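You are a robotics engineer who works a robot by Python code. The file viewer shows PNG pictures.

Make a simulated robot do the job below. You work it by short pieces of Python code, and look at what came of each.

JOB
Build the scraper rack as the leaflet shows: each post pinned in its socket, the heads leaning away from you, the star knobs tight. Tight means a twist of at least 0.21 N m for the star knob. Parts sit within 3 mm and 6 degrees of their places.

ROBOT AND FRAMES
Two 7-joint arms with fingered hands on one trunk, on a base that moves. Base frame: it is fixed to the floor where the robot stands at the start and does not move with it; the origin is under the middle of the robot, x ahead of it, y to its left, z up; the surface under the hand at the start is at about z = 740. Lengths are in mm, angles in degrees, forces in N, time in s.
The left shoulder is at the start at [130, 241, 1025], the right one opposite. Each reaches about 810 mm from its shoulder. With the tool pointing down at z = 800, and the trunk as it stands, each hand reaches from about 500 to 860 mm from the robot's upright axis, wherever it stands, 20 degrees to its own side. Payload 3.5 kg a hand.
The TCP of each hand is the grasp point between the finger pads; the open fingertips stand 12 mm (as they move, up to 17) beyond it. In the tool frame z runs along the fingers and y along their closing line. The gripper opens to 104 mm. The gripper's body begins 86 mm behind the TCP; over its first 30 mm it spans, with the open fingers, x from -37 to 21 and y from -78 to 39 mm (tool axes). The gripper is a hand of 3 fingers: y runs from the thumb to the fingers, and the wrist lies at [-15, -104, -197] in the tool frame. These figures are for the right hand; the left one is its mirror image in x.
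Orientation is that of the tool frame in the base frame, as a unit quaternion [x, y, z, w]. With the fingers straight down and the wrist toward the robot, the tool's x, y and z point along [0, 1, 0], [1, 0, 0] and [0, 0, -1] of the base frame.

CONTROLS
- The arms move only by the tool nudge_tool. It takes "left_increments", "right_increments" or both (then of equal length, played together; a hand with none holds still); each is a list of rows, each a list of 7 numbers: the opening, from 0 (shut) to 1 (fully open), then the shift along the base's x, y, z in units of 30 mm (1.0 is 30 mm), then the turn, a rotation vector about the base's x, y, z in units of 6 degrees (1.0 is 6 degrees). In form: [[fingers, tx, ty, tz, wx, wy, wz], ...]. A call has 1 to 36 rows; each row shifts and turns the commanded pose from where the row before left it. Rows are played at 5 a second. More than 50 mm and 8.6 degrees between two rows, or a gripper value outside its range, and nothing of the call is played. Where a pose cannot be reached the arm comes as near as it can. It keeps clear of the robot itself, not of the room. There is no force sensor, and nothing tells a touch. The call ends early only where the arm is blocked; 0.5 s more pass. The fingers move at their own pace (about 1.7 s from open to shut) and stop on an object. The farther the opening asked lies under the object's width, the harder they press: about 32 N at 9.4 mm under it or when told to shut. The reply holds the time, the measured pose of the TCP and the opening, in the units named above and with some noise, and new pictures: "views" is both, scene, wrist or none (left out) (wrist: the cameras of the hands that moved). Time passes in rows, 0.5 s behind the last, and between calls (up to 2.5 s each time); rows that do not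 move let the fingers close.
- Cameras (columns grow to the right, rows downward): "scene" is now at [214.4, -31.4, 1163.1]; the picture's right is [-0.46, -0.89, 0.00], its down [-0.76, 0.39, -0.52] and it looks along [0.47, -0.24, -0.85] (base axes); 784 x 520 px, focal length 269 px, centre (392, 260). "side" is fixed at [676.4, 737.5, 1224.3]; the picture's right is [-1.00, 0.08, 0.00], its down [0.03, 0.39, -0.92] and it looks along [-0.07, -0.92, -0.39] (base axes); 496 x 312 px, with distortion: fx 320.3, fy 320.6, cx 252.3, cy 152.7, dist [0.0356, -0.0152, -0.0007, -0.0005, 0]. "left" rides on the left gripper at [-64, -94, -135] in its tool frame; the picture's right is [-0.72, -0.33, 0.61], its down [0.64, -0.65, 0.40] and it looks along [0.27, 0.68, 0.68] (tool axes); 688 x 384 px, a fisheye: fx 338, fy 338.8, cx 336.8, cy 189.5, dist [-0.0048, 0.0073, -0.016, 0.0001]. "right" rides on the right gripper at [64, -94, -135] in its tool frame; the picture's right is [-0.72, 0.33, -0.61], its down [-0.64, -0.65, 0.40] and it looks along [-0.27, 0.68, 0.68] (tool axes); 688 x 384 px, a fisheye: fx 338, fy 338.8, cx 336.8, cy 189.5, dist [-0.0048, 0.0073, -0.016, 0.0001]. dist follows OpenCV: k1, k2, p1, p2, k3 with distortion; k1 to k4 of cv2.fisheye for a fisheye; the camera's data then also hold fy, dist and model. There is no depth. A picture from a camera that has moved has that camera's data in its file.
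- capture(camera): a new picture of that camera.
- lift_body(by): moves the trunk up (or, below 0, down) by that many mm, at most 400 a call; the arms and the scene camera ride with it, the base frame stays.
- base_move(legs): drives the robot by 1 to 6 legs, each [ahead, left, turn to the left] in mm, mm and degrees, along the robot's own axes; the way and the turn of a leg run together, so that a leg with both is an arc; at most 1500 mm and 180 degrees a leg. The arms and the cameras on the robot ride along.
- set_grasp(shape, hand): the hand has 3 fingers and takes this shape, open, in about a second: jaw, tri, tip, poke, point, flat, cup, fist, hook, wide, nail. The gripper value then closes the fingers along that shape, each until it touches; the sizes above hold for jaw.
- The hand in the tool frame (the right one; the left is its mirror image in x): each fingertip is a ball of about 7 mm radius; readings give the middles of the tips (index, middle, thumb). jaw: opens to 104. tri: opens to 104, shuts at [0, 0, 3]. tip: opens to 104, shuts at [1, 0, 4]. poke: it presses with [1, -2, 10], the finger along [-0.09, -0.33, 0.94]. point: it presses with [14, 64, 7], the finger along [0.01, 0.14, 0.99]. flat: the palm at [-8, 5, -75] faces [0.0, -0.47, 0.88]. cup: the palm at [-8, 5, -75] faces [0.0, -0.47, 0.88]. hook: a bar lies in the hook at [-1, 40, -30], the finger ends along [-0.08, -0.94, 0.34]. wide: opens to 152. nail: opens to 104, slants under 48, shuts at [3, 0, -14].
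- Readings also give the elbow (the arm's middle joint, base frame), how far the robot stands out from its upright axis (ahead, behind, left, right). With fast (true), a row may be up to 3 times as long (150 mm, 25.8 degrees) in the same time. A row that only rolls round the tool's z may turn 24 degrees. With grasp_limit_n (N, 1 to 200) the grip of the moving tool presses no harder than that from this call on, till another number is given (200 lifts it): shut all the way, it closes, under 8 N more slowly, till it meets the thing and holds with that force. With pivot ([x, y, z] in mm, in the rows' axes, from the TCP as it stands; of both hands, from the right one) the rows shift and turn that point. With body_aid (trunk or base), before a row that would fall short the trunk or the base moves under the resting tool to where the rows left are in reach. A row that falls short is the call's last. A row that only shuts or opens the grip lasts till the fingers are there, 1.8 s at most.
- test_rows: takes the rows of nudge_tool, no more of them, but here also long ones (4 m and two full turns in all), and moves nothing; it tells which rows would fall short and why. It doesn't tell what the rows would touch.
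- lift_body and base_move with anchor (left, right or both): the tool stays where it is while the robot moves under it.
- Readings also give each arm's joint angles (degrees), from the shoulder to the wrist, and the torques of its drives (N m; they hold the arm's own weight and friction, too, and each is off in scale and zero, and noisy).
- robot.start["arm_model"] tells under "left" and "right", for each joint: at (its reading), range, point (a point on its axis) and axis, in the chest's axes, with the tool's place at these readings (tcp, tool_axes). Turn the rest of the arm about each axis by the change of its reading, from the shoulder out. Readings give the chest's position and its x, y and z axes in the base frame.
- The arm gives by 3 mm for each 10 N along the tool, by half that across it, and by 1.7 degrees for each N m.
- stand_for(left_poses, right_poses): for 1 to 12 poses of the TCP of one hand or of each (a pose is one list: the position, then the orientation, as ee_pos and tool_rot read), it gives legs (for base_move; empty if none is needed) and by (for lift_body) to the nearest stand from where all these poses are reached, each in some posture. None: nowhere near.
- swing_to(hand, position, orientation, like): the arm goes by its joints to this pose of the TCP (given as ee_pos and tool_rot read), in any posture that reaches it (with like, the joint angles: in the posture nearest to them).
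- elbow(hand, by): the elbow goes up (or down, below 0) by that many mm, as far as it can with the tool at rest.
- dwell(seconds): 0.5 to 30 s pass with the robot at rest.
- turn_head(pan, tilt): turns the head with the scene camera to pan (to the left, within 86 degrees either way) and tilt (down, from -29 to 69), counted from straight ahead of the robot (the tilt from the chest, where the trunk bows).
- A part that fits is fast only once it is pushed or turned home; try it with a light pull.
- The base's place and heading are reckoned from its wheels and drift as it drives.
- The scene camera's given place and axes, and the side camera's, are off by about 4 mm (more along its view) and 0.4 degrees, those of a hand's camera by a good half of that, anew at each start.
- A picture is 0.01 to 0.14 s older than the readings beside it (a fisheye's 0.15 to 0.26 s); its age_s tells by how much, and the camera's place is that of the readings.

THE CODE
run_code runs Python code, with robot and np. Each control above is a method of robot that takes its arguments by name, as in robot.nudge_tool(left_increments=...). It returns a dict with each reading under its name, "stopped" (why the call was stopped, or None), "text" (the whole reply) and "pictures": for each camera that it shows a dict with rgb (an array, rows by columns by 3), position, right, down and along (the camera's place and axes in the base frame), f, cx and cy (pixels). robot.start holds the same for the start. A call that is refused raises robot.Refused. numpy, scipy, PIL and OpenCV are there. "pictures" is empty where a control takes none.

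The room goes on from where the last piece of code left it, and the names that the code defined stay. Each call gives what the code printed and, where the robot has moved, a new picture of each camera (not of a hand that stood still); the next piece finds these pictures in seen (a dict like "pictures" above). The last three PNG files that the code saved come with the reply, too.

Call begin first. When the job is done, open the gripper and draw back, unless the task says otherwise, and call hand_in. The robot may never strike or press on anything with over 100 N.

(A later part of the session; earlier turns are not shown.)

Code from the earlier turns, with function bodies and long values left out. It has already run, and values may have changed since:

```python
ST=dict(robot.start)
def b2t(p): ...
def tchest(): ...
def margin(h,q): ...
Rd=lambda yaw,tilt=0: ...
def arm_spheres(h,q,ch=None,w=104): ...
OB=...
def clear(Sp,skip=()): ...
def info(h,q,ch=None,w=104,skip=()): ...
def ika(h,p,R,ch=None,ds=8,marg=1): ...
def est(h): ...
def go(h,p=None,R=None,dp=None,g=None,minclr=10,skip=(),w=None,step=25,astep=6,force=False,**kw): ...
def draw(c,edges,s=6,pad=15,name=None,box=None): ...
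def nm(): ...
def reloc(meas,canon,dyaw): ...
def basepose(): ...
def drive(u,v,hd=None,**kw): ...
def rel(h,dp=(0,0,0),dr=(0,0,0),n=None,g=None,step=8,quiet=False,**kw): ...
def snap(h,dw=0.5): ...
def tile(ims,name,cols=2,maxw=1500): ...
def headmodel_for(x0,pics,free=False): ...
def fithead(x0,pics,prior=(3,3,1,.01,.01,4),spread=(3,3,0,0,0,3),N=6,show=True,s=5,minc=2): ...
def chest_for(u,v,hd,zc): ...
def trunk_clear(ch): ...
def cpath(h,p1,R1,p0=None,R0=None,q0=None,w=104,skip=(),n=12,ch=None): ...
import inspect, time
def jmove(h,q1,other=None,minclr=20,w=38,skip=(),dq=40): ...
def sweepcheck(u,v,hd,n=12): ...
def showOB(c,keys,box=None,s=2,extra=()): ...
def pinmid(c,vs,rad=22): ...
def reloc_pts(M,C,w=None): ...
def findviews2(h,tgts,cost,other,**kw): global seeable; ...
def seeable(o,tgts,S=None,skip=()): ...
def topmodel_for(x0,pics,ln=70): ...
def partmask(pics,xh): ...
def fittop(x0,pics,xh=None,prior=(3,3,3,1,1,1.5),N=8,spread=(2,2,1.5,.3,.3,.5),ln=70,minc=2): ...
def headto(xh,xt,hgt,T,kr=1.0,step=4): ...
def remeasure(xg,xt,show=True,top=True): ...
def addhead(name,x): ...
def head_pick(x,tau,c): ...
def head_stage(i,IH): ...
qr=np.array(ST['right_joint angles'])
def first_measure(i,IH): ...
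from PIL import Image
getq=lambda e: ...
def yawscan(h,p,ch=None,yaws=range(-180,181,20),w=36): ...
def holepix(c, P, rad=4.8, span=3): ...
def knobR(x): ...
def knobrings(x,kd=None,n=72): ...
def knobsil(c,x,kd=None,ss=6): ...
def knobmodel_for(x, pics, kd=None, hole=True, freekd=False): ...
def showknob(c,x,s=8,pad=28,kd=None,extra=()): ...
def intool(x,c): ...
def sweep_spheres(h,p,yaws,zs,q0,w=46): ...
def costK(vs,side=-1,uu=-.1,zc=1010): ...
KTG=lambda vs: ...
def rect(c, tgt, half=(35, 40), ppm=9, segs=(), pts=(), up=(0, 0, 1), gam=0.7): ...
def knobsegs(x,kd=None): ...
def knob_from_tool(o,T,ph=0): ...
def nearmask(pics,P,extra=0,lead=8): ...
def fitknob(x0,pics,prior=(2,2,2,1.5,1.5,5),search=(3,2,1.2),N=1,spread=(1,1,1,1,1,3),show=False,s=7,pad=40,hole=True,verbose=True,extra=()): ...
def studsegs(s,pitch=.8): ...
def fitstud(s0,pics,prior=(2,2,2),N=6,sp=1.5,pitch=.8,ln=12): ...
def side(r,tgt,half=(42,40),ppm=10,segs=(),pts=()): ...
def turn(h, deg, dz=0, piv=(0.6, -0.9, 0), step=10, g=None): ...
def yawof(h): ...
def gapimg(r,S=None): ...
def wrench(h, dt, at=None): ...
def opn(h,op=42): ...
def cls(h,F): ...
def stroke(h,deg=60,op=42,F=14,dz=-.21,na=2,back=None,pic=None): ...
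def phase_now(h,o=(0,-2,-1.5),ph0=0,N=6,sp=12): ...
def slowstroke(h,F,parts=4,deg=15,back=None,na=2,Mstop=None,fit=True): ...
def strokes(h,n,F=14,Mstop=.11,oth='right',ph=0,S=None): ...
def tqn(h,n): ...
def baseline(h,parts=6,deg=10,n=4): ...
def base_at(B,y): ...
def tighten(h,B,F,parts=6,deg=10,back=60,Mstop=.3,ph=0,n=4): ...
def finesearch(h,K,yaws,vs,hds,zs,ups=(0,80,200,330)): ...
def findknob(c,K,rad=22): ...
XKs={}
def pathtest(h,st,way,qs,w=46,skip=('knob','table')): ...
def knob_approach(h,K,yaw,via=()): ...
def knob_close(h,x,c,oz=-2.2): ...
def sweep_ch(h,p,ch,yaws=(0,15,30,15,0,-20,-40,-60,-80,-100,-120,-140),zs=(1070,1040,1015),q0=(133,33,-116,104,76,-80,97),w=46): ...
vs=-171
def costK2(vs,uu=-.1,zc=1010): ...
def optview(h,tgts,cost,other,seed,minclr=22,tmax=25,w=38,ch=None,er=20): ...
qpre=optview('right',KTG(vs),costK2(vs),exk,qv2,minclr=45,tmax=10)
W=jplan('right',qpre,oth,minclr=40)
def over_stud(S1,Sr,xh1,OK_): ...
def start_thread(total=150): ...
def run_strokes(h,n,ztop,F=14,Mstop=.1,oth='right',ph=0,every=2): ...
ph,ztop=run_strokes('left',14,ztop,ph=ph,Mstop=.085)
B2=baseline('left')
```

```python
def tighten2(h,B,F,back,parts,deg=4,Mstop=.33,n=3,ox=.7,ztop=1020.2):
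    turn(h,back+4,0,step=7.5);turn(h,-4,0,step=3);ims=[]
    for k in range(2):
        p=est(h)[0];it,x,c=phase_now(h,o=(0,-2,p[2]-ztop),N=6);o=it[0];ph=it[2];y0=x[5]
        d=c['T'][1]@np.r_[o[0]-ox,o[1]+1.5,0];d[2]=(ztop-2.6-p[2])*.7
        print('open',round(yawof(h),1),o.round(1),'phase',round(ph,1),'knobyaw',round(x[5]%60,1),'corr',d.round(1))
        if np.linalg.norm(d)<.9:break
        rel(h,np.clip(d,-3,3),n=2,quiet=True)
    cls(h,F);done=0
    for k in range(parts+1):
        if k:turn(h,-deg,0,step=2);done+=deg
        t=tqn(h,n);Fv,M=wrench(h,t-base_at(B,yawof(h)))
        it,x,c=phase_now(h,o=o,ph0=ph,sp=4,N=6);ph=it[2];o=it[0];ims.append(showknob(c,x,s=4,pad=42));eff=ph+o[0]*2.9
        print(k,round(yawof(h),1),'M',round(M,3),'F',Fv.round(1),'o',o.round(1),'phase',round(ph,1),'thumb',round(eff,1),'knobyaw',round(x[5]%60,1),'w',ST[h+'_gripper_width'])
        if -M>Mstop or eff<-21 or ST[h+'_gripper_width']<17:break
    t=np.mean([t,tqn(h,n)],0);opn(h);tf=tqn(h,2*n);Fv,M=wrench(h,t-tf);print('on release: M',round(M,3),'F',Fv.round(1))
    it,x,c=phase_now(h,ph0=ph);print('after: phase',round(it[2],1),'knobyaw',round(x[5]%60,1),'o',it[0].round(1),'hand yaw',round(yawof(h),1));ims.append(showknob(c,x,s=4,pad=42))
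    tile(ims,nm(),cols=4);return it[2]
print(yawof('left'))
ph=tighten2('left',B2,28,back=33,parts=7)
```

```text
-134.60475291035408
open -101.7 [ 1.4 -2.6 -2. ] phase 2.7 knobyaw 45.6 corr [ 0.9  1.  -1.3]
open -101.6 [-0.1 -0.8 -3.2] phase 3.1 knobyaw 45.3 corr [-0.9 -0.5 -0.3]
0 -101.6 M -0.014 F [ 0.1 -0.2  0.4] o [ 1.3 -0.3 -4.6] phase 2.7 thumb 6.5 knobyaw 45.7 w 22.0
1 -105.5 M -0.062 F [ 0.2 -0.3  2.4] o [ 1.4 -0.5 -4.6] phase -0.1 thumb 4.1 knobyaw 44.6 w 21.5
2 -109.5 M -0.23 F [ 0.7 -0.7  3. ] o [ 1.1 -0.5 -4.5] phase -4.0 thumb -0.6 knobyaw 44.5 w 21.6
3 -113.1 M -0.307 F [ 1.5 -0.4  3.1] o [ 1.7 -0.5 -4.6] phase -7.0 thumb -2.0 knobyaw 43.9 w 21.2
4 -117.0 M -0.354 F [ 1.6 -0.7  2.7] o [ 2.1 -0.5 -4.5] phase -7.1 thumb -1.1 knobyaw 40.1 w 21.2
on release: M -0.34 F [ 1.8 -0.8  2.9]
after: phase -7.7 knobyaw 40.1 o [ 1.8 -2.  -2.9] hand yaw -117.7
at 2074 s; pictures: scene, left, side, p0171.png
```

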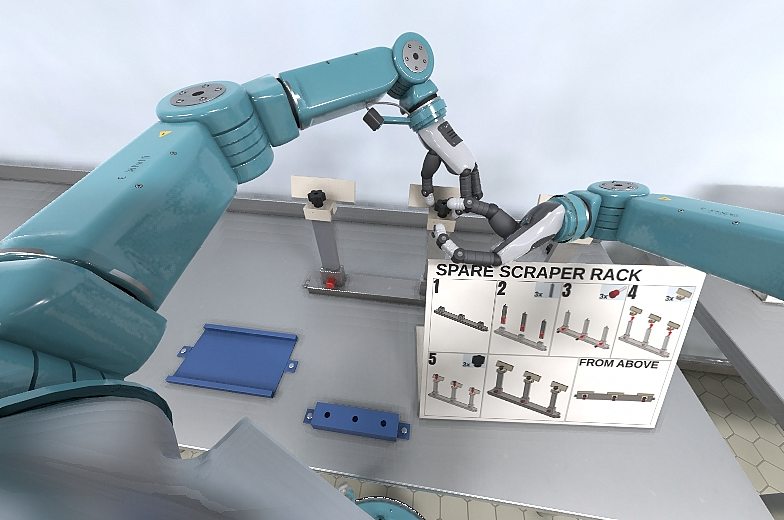

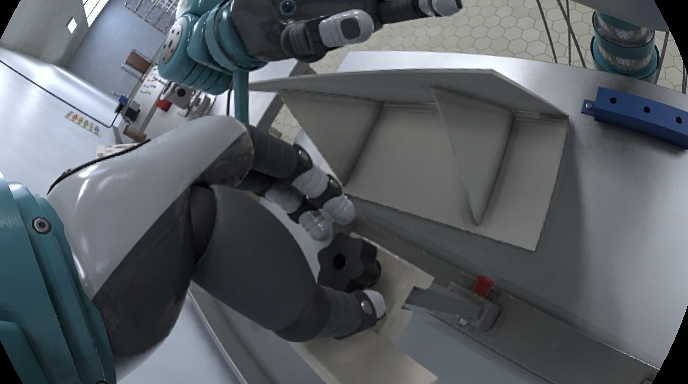

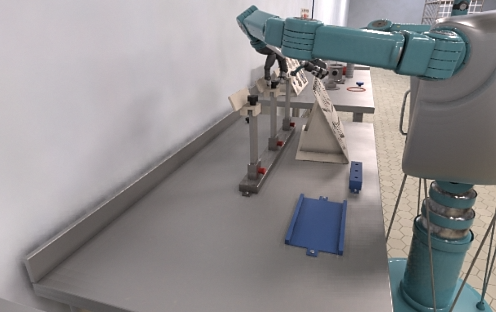

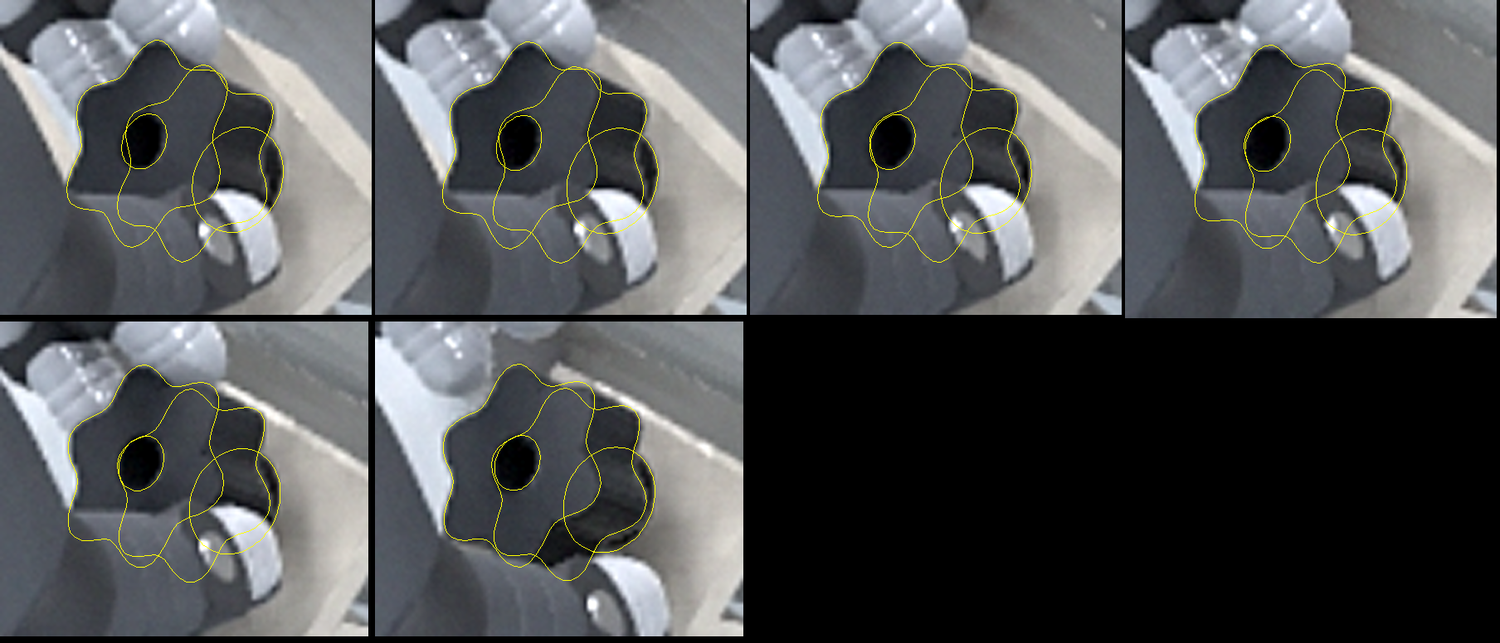

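```python
rel('left',[0,0,45],step=6)
go('left',[590,vs+75,1090],Rd(-60),minclr=20,step=15,astep=5)
l=snap('left');r=snap('right')
xh=fithead([618,vs,994,0,1,0],[l,r],prior=(3,3,2,2,3,2),N=8,spread=(1.5,1.5,1,1,1,1),show=False)
print(pinmid(l,vs))
tile([draw(l,headmodel_for(xh,[l,r])(xh,0),s=4,pad=12),rect(r,[616,vs,1000],(45,40),8),rect(l,[600,vs,795],(40,40),8,up=(1,0,0))],nm())
OB['kn2']=(np.array([617,vs,1007.]),np.eye(3),np.array([17,17,14.]))
go('left',[570,vs+130,1135],Rd(-30),minclr=20)
oth=arm_spheres('left',ST['left_joint angles'],w=42)
jmove('right',qpre,other=oth,minclr=20)
jmove('right',W[0],other=oth,minclr=25)
jmove('right',qr,other=oth,minclr=30)
```

```text
l at [ 616.7 -172.4 1062.3] w 42.4 tq [14.64, -1.54, 5.0, 0.0, 0.57, 0.16, -0.01]
l at [ 589.6  -95.9 1089.5] err [-0.4  0.1 -0.5] [-0.2  0.   0.1] w 42.4 q [131, 58, -99, 104, 104, -66, 10] clr (39.4, 'hd2_1', 14)
[1058, 1055, 1052, 1048, 1048, 1047, 1042, 1032]
fit [ 618.69 -171.49  994.72    0.13    1.61   -1.19] sd [0.03 0.06 0.03 0.06 0.06 0.04] n 166 med 0.3
[ 589.5 -171.3  789.3]
l at [ 570.4  -42.2 1135.9] err [ 0.4 -1.2  0.9] [-0.3  0.1  0.2] w 42.4 q [142, 63, -100, 114, 93, -80, 45] clr (69.4, 'hd2_1', 7)
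jpath (29.2, 'leaf', 21)
r at [ 488.2 -177.5 1083.5] q [108, 10, -110, 62, 11, 82, -35]
jpath (47.1, 'leaf', 27)
r at [ 459.8 -286.7 1247.3] q [126, 29, -106, 72, 19, 83, 1]
jpath (154.9, 'leaf', 27)
r at [ 339.6 -477.4 1142.7] q [135, 70, -110, 98, -14, 69, 107]
at 2087 s; pictures: scene, right, left, side, p0172.png
```

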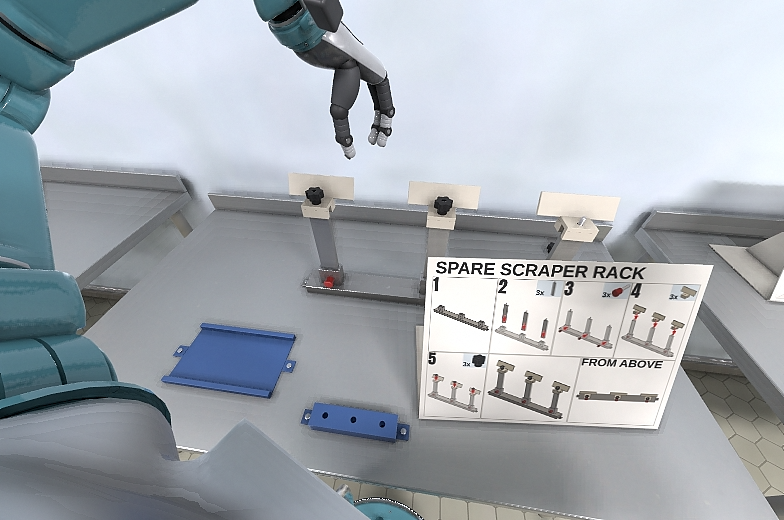

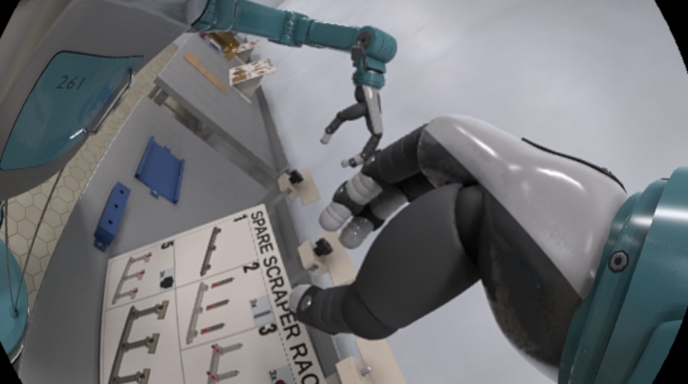

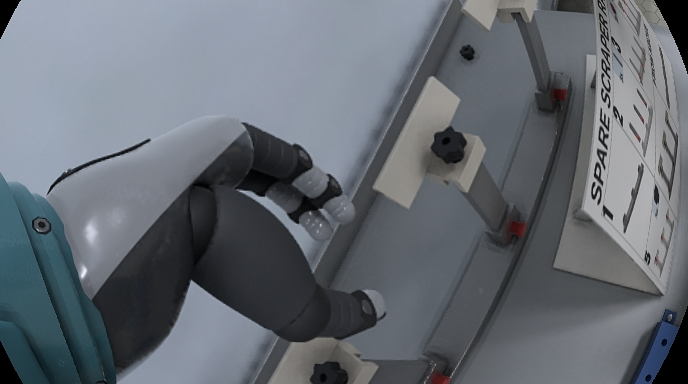

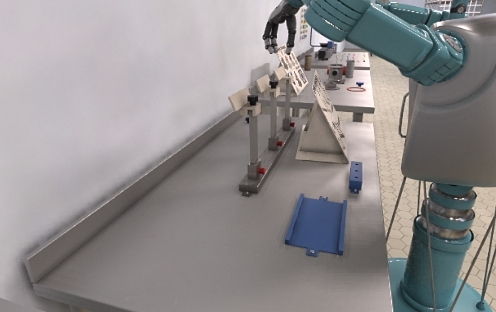

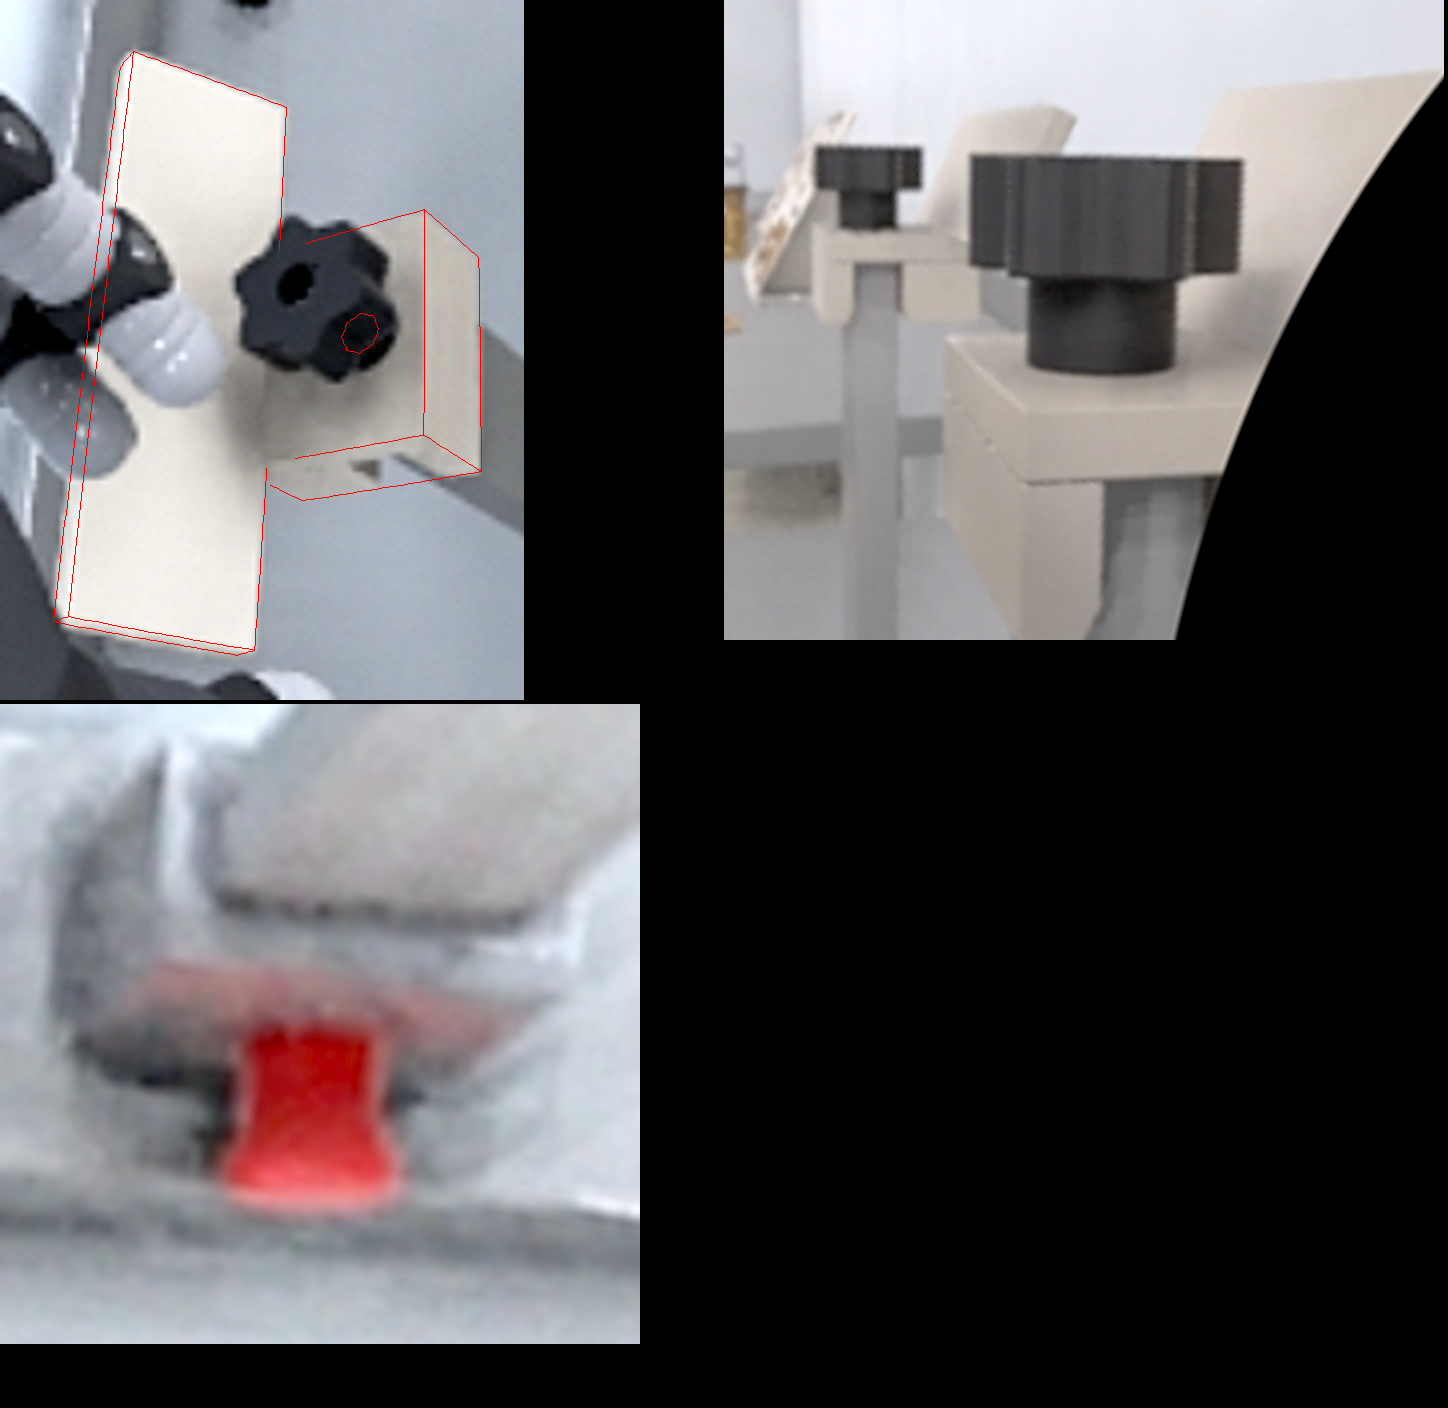

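```python
K=XKs['k2'][:3].copy();yk=49.9
def pathbest(h,st,way,w=46,skip=('knob','table')):
    ch=chest_for(*st);pe,Re=way[-1];out=[]
    for q in ika(h,np.array(pe,float),Re,ch,12):
        if q[5]>0 or q[1]>95 or q[2]>30:continue
        qe=q.copy();p0,R0=np.array(pe,float),Re;worst=clear(arm_spheres(h,q,ch,w),skip);mm=margin(h,q);err=0;arm=clear(arm_spheres(h,q,ch,w)[29:],skip)
        if arm[0]<25 or mm<10:continue
        for p,R in way[-2::-1]:
            c=cpath(h,np.array(p,float),R,p0,R0,q,w,skip,n=5,ch=ch);q=c['q'];p0,R0=np.array(p,float),R
            worst=min(worst,c['clr'],key=lambda t:t[0]);mm=min(mm,c['m']);err=max(err,c['err']);arm=min(arm,clear(arm_spheres(h,q,ch,w)[29:],skip),key=lambda t:t[0])
        if err<1:out.append((min(mm,22)*1.5+min(arm[0],65)*.6+min(worst[0],24)*.5-max(0,q[1]-80)*.5,dict(st=st,clr=worst,arm=arm,m=mm,qtop=q.round().astype(int).tolist(),q=qe.round().astype(int).tolist(),tc=round(trunk_clear(ch)))))
    return max(out,key=lambda t:t[0]) if out else None
way=[([780,-640,1060],Rd(yk)),([K[0]-8,K[1]-35,930],Rd(yk)),(K+[0,0,60],Rd(yk)),(K-[0,0,4],Rd(yk))];res=[];t_=time.time()
for z in(1135,1100,1065):
    r1_=[]
    for v in range(-1020,-820,40):
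        for hd in(-55,-45,-35,-25):
            t=pathbest('left',(18,v,hd,z),way)
            if t:r1_.append(t)
    r1_.sort(key=lambda t:-t[0])
    for t in r1_[:4]:print(round(t[0]),t[1])
    print(time.time()-t_)
```

```text
65 {'st': (18, -940, -35, 1135), 'clr': (24.3, 'wall', 4), 'arm': (46.0, 'leaf', 9), 'm': 17, 'qtop': [138, 79, -109, 76, 55, -98, 72], 'q': [80, 61, -114, 20, 95, -40, 59], 'tc': 53}
59 {'st': (18, -940, -45, 1135), 'clr': (24.4, 'wall', 4), 'arm': (46.2, 'leaf', 9), 'm': np.float64(25.519631675724725), 'qtop': [45, 108, -30, 80, 68, -88, 74], 'q': [43, 77, -58, 28, 75, -42, 59], 'tc': 47}
55 {'st': (18, -860, -55, 1135), 'clr': (24.4, 'wall', 4), 'arm': (51.9, 'leaf', 9), 'm': 24, 'qtop': [46, 123, -45, 87, 80, -80, 84], 'q': [45, 92, -90, 50, 86, -35, 84], 'tc': 46}
52 {'st': (18, -900, -35, 1135), 'clr': (24.4, 'wall', 4), 'arm': (28.7, 'leaf', 8), 'm': 15, 'qtop': [146, 74, -123, 78, 62, -98, 79], 'q': [92, 64, -130, 37, 87, -41, 76], 'tc': 53}
6.816426038742065
63 {'st': (18, -980, -35, 1100), 'clr': (24.4, 'wall', 4), 'arm': (50.8, 'leaf', 9), 'm': 14, 'qtop': [143, 82, -103, 72, 51, -102, 61], 'q': [85, 68, -114, 21, 97, -42, 50], 'tc': 44}
60 {'st': (18, -980, -45, 1100), 'clr': (24.4, 'wall', 4), 'arm': (65.8, 'leaf', 9), 'm': 12, 'qtop': [93, 98, -47, 74, 47, -103, 55], 'q': [62, 78, -94, 16, 108, -39, 40], 'tc': 40}
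54 {'st': (18, -940, -55, 1100), 'clr': (24.4, 'wall', 4), 'arm': (78.8, 'leaf', 9), 'm': 18, 'qtop': [53, 129, -53, 77, 86, -75, 68], 'q': [69, 92, -127, 32, 129, -30, 46], 'tc': 41}
51 {'st': (18, -940, -35, 1100), 'clr': (24.4, 'wall', 4), 'arm': (29.9, 'leaf', 9), 'm': 14, 'qtop': [154, 78, -120, 75, 57, -101, 69], 'q': [102, 71, -133, 40, 87, -42, 70], 'tc': 44}
15.407081842422485
58 {'st': (18, -980, -25, 1065), 'clr': (24.4, 'wall', 4), 'arm': (31.0, 'leaf', 9), 'm': 18, 'qtop': [152, 62, -122, 63, 69, -94, 66], 'q': [102, 59, -122, 30, 87, -47, 58], 'tc': 43}
48 {'st': (18, -980, -35, 1065), 'clr': (24.5, 'wall', 4), 'arm': (57.7, 'leaf', 9), 'm': 1, 'qtop': [90, 49, 16, 69, -26, -114, 15], 'q': [52, 56, 27, 37, 1, -66, 32], 'tc': 34}
41 {'st': (18, -980, -45, 1065), 'clr': (24.3, 'wall', 4), 'arm': (43.9, 'leaf', 9), 'm': 4, 'qtop': [-27, 88, 91, 70, 32, -111, 44], 'q': [-47, 92, 20, 33, 98, -40, 50], 'tc': 31}
39 {'st': (18, -940, -25, 1065), 'clr': (24.5, 'wall', 4), 'arm': (42.3, 'leaf', 8), 'm': 1, 'qtop': [96, 29, 10, 66, -32, -114, 21], 'q': [66, 38, 20, 42, -14, -71, 35], 'tc': 43}
22.551109313964844
at 2087 s; pictures: none, as the robot has not moved
```

```python
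print(sweepcheck(6,-910,-35,n=40))
go('left',[575,-20,1135],Rd(15),minclr=30)
print(sweepcheck(6,-910,-35,n=40))
drive(6,-910,-35)
print(est('left')[0])
```

```text
{'left': (102.8, 'kn2', 7), 'right': (206.5, 'leaf', 7), 'trunk': 62.6}
l at [ 574.8  -20.3 1135.6] err [-0.2 -0.3  0.6] [-0.  -0.1  0. ] w 42.4 q [147, 53, -106, 114, 86, -101, 90] clr (111.0, 'hd1_1', 7)
{'left': (103.8, 'kn2', 0), 'right': (206.5, 'leaf', 7), 'trunk': 62.5}
l p [ 565.  -968.5 1134.7] z [0.001, 0.002, -1.0] y [1.0, 0.023, 0.001] w 42.4 q [147, 53, -106, 114, 86, -101, 90] el [ 458. -682. 1275.]
r p [  226.8 -1355.2  1144.5] z [0.35, 0.417, -0.839] y [0.448, 0.712, 0.541] w 36.8 q [135, 70, -109, 98, -14, 69, 107] el [ -143. -1453.  1193.]
base [  -2. -918.] -35.5 chest [  55. -960. 1135.] t 2094.2
[ 564.51 -968.43 1134.83]
at 2094 s; pictures: scene, right, left, side
```

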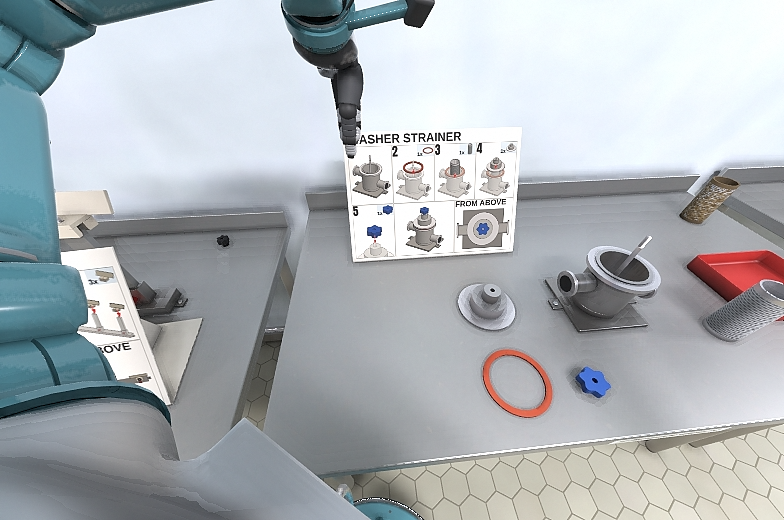

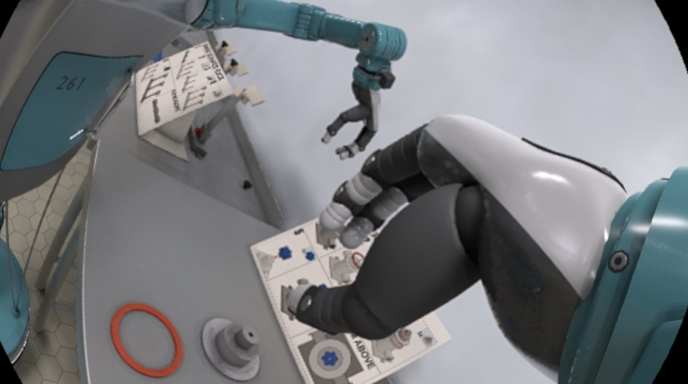

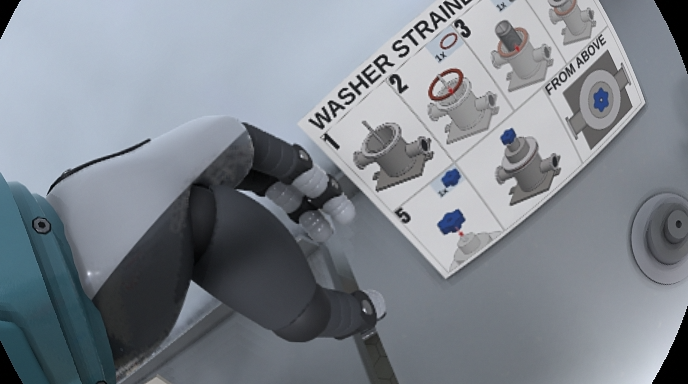

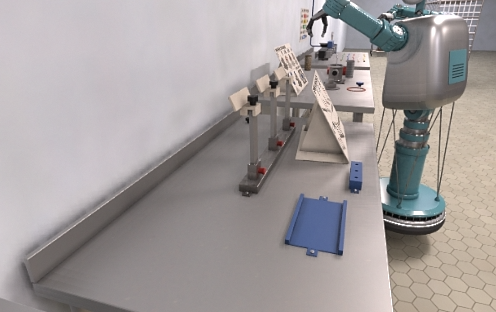

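```python
go('left',[690,-760,1130],Rd(35),minclr=40)
go('left',[770,-620,1090],Rd(50),minclr=30)
l=snap('left');r=snap('right')
Kx=XKs['k2'];P=findknob(l,Kx[:3]-[0,0,8],36);P=findknob(l,P,22)
x=fitknob(np.r_[P[:2],767.5,0,0,Kx[5]],[l],prior=(3,3,.1,.01,.01,5),N=5,spread=(1,1,0,0,0,2),search=(2,1.5,1.2));print(x[:3]-Kx[:3],x[5]-Kx[5])
print(pinmid(r,-416.5,18))
im=showOB(l,['hd3_0','hd3_1','sock3','knob2','rack','leaf','table'],s=2);Image.fromarray(np.array(im)).save(nm())
im=showOB(r,['hd3_0','hd3_1','sock3','knob2','rack','leaf','kn1','kn2'],box=(100,0,340,240),s=5);Image.fromarray(np.array(im)).save(nm())
```

```text
l at [ 686.6 -760.5 1130.2] err [-3.4 -0.5  0.2] [-0.3 -0.1 -0. ] w 42.4 q [149, 73, -112, 97, 67, -111, 80] clr (126.9, 'leafR', 0)
l at [ 771.5 -619.9 1090.4] err [1.5 0.1 0.4] [ 0.1  0.3 -0. ] w 42.4 q [146, 74, -117, 67, 58, -98, 67] clr (84.9, 'wall', 4)
knob [ 825.47 -550.27  767.53   -0.     -0.     18.48] [735, 735, 735, 735, 727]
[ -4.31 -23.34   0.01] -1.4242119986979134
[ 585.15 -441.42  789.3 ]
at 2100 s; pictures: scene, left, side, p0173.png, p0174.png
```

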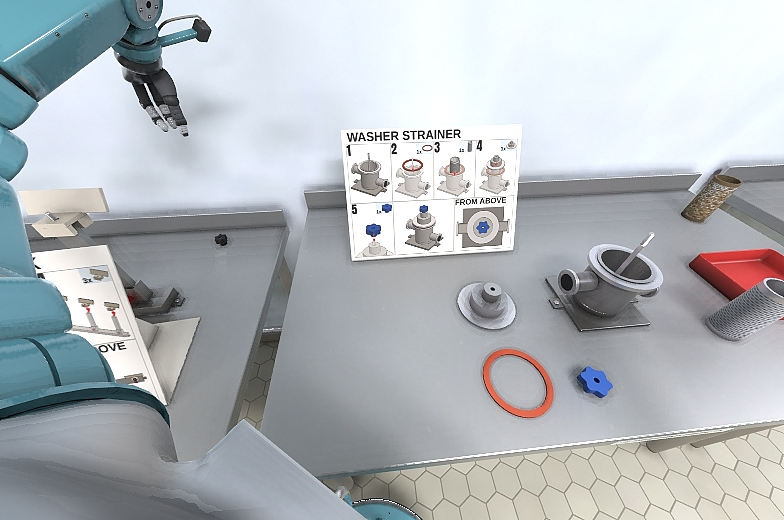

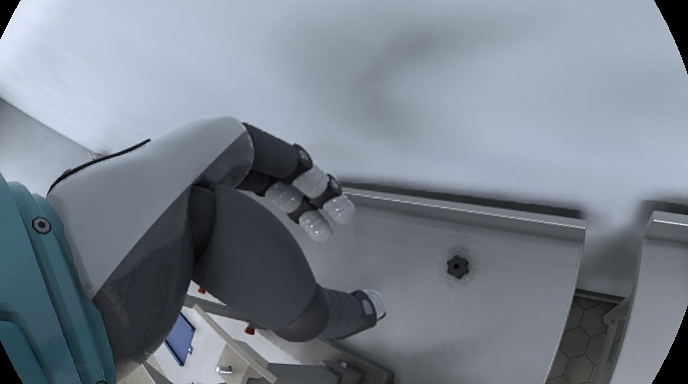

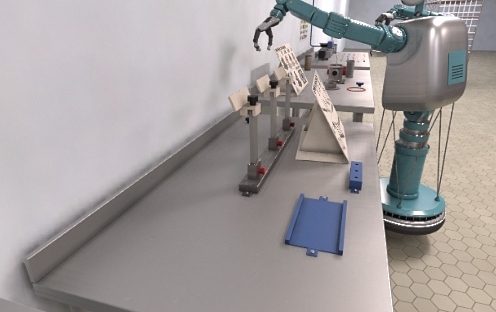

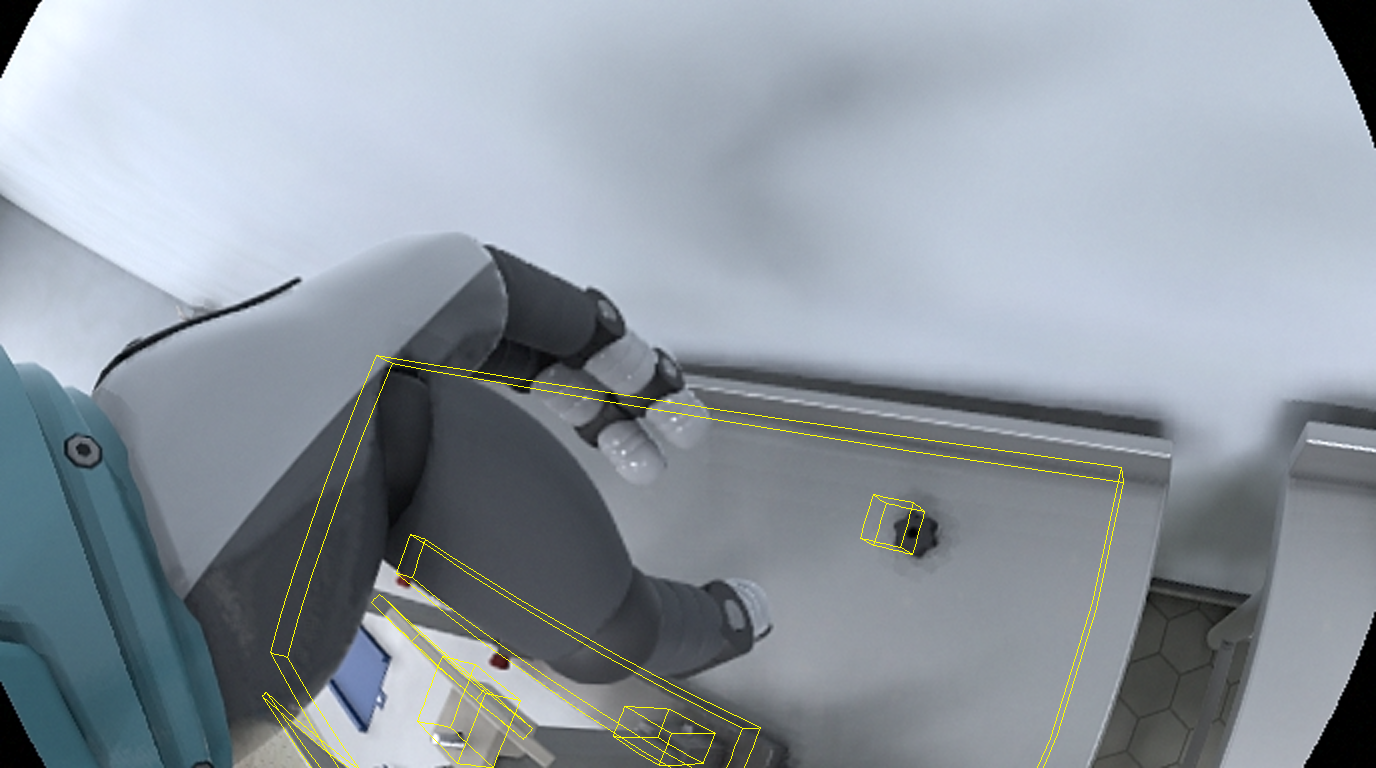

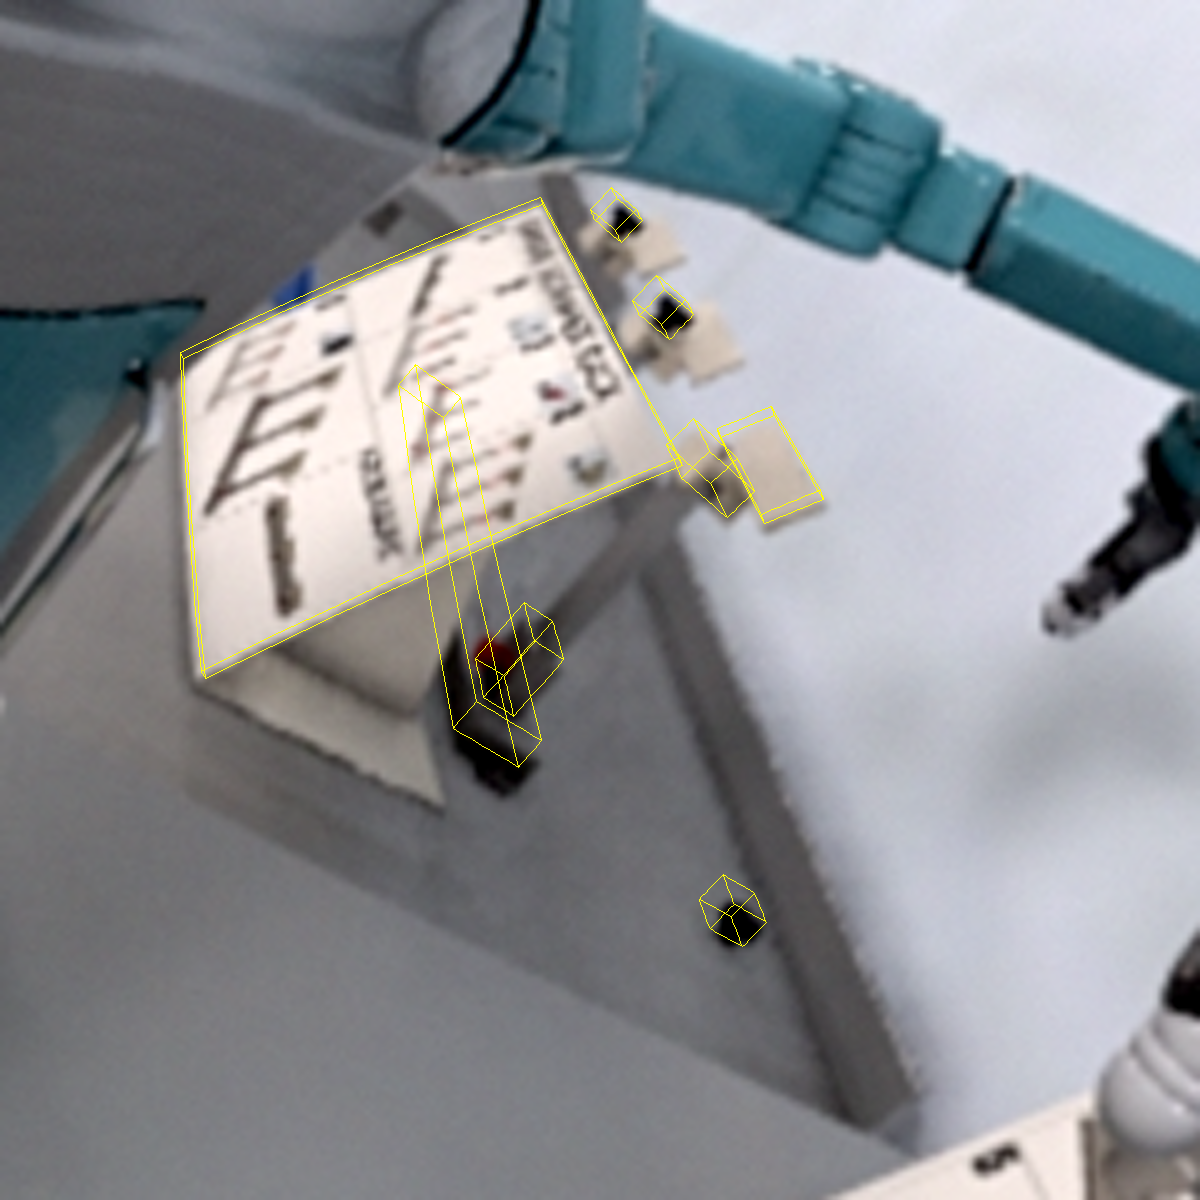

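```python
p2=pinmid(l,-195,14);p1=pinmid(l,50,10);p3=pinmid(r,-440,18);print(p1,p2,p3)
f,fp=reloc_pts([x[:2],p3[:2],p2[:2],p1[:2]],[Kx[:2],[589.8,-416.5],[589.8,-171],[589.8,74.5]],[4,1,.7,.5]);print(basepose(),tchest()[0])
l=fp(l);im=showOB(l,['hd3_0','hd3_1','sock3','knob2','rack','leaf','table'],s=2);Image.fromarray(np.array(im)).save(nm())
def showpath(h,way,w=46,skip=('knob','table'),ch=None):
    q=np.array(ST[h+'_joint angles']);p0,R0=est(h)
    for p,R in way:
        c=cpath(h,np.array(p,float),R,p0,R0,q,w,skip,ch=ch);q=c['q'];p0,R0=np.array(p,float),R;print(np.round(p),c,clear(arm_spheres(h,q,ch,w)[29:],skip))
showpath('left',way[1:])
```

```text
[591.46  56.03 789.3 ] [ 587.47 -191.9   789.3 ] [ 585.15 -441.42  789.3 ]
shift [ -3.66 -22.93] yaw -0.43 res [[0.2, 0.2], [-1.0, -3.2], [-0.6, 0.9], [1.6, 3.3]]
(np.float64(5.592154684600111), np.float64(-900.5035717116225), np.float64(-35.104815692241004)) [  63.72 -944.75 1128.7 ]
[ 822. -562.  930.] {'q': array([ 124.2,   74.2, -123.5,   56. ,   66.1,  -70.1,   72.9]), 'clr': (32.5, 'wall', 4), 'm': 19, 'err': 0.0, 'self': 268} (89.6, 'leaf', 8)
[ 830. -527.  828.] {'q': array([ 102.3,   68.4, -124.8,   39.6,   80.3,  -50.7,   70.8]), 'clr': (24.5, 'wall', 4), 'm': 22, 'err': 0.2, 'self': 258} (44.0, 'leaf', 9)
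[ 830. -527.  764.] {'q': array([  84.1,   59.4, -120.3,   23. ,   93.5,  -42.6,   64.8]), 'clr': (24.5, 'wall', 4), 'm': 21, 'err': 0.2, 'self': 239} (31.0, 'leaf', 9)
at 2100 s; pictures: p0175.png
```

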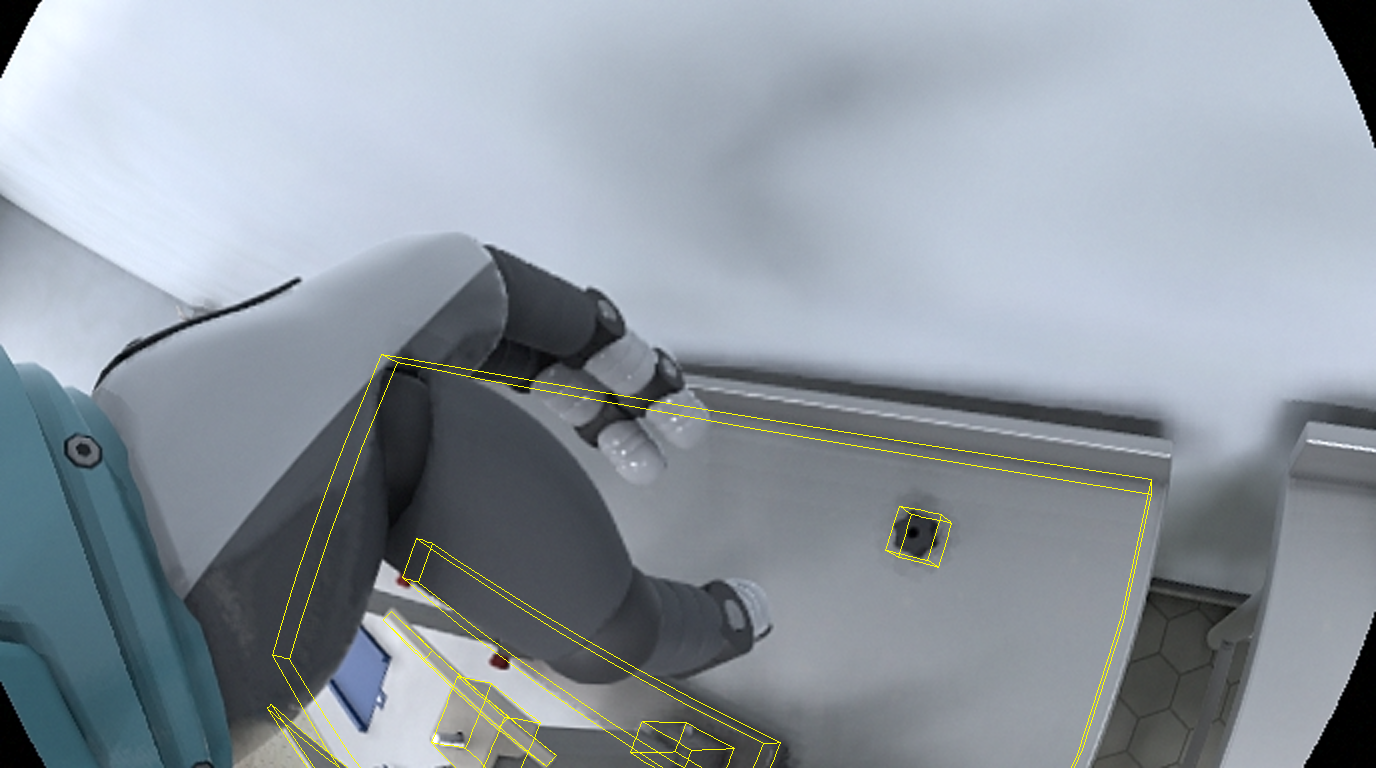

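```python
go('left',[750,-600,1090],Rd(50),minclr=30)
print(sweepcheck(22,-940,-35.1))
drive(22,-940)
l=snap('left');P=findknob(l,Kx[:3]-[0,0,8],24)
x=fitknob(np.r_[P[:2],767.5,0,0,Kx[5]],[l],prior=(3,3,.1,.01,.01,5),N=5,spread=(1,1,0,0,0,2),search=(2,1.5,1.2));print(x[:3]-Kx[:3],x[5]-Kx[5])
f,fp=reloc(x[:2],Kx[:2],0);print(basepose())
showpath('left',way[1:])
```

```text
l at [ 749.5 -599.4 1090. ] err [-0.5  0.6 -0. ] [ 0.3 -0.5 -0.2] w 42.4 q [149, 80, -115, 78, 55, -104, 70] clr (81.0, 'wall', 4)
{'left': (88.7, 'wall', 4), 'right': (220.7, 'partsR', 14), 'trunk': 46.6}
l p [ 766.8 -638.7 1090. ] z [0.005, 0.005, -1.0] y [0.645, 0.764, 0.007] w 42.4 q [149, 80, -115, 78, 55, -104, 70] el [ 457. -597. 1177.]
r p [  252.5 -1376.6  1144.7] z [0.347, 0.42, -0.839] y [0.442, 0.715, 0.541] w 36.8 q [136, 70, -109, 98, -14, 69, 108] el [ -111. -1477.  1189.]
base [  23. -945.] -35.4 chest [  80. -982. 1129.] t 2101.8
knob [ 831.06 -527.61  767.52   -0.      0.     18.62] [735, 735, 735, 735, 727]
[ 1.28 -0.69 -0.  ] -1.2812480920937652
(np.float64(21.706180343287112), np.float64(-944.6595059560094), np.float64(-35.404815692241))
[ 822. -562.  930.] {'q': array([ 129. ,   79.9, -125.8,   57.9,   64.1,  -69.4,   69.3]), 'clr': (32.5, 'wall', 4), 'm': 14, 'err': 0.0, 'self': 276} (88.4, 'leaf', 8)
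[ 830. -527.  828.] {'q': array([ 105. ,   72.7, -129.4,   40.6,   82.8,  -47.5,   67.4]), 'clr': (24.5, 'wall', 4), 'm': 17, 'err': 0.2, 'self': 266} (53.4, 'leaf', 9)
[ 830. -527.  764.] {'q': array([  84.4,   63.8, -124.8,   25. ,   99. ,  -39.1,   61.5]), 'clr': (24.5, 'wall', 4), 'm': 18, 'err': 0.2, 'self': 249} (44.5, 'leaf', 9)
at 2102 s; pictures: scene, right, left, side
```

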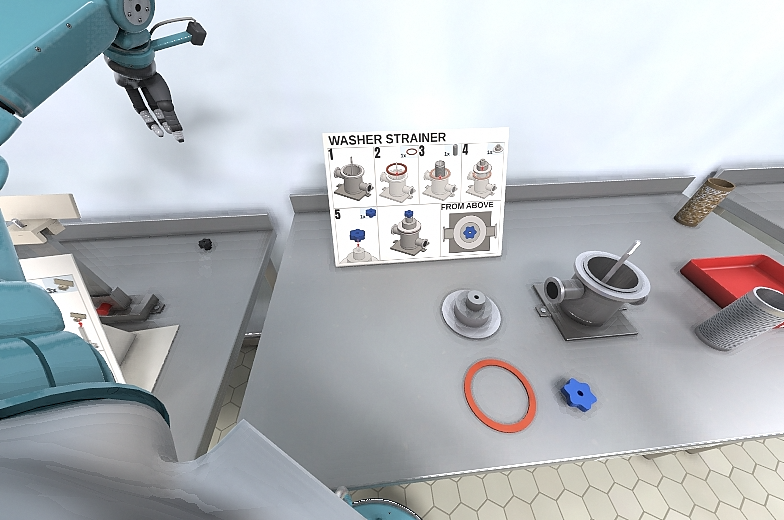

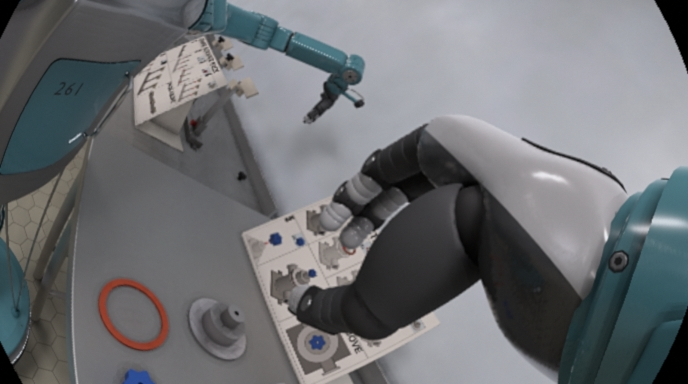

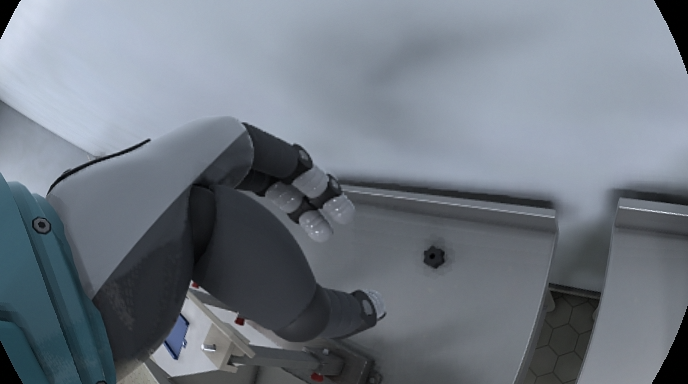

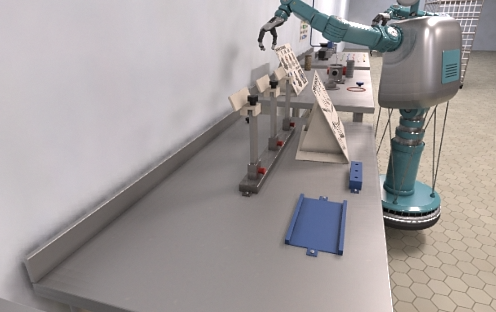

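```python
yk=48.6
for p in([815,-565,940],[828,-535,870]):
    go('left',p,Rd(yk),minclr=20,step=15);print('   arm',clear(arm_spheres('left',ST['left_joint angles'])[29:]),'el',b2t(ST['left_elbow']).round(),tchest()[0].round())
showpath('left',[(K+[0,0,24],Rd(yk)),(K-[0,0,4],Rd(yk))])
```

```text
l at [ 813.5 -565.2  939.3] err [-1.5 -0.2 -0.7] [ 0.2 -0.   0.3] w 42.4 q [128, 83, -120, 62, 60, -73, 69] clr (39.0, 'wall', 4)
   arm (85.1, 'leaf', 9) el [ 457. -594. 1140.] [  79. -984. 1129.]
l at [ 829.9 -534.1  870. ] err [ 1.9  0.9 -0. ] [ 0.1 -0.1 -0.3] w 42.4 q [112, 77, -122, 48, 72, -56, 66] clr (26.0, 'wall', 4)
   arm (63.2, 'leaf', 9) el [ 475. -616. 1127.] [  79. -984. 1129.]
[ 830. -527.  792.] {'q': array([  92.8,   69.8, -123.2,   34.9,   87.2,  -42.4,   65.2]), 'clr': (23.5, 'wall', 4), 'm': 23, 'err': 0.2, 'self': 261} (41.0, 'leaf', 9)
[ 830. -527.  764.] {'q': array([  83.6,   65.1, -120.6,   26.5,   95. ,  -39. ,   61.2]), 'clr': (23.7, 'wall', 4), 'm': 24, 'err': 0.2, 'self': 251} (40.2, 'leaf', 9)
at 2107 s; pictures: scene, left, side
```

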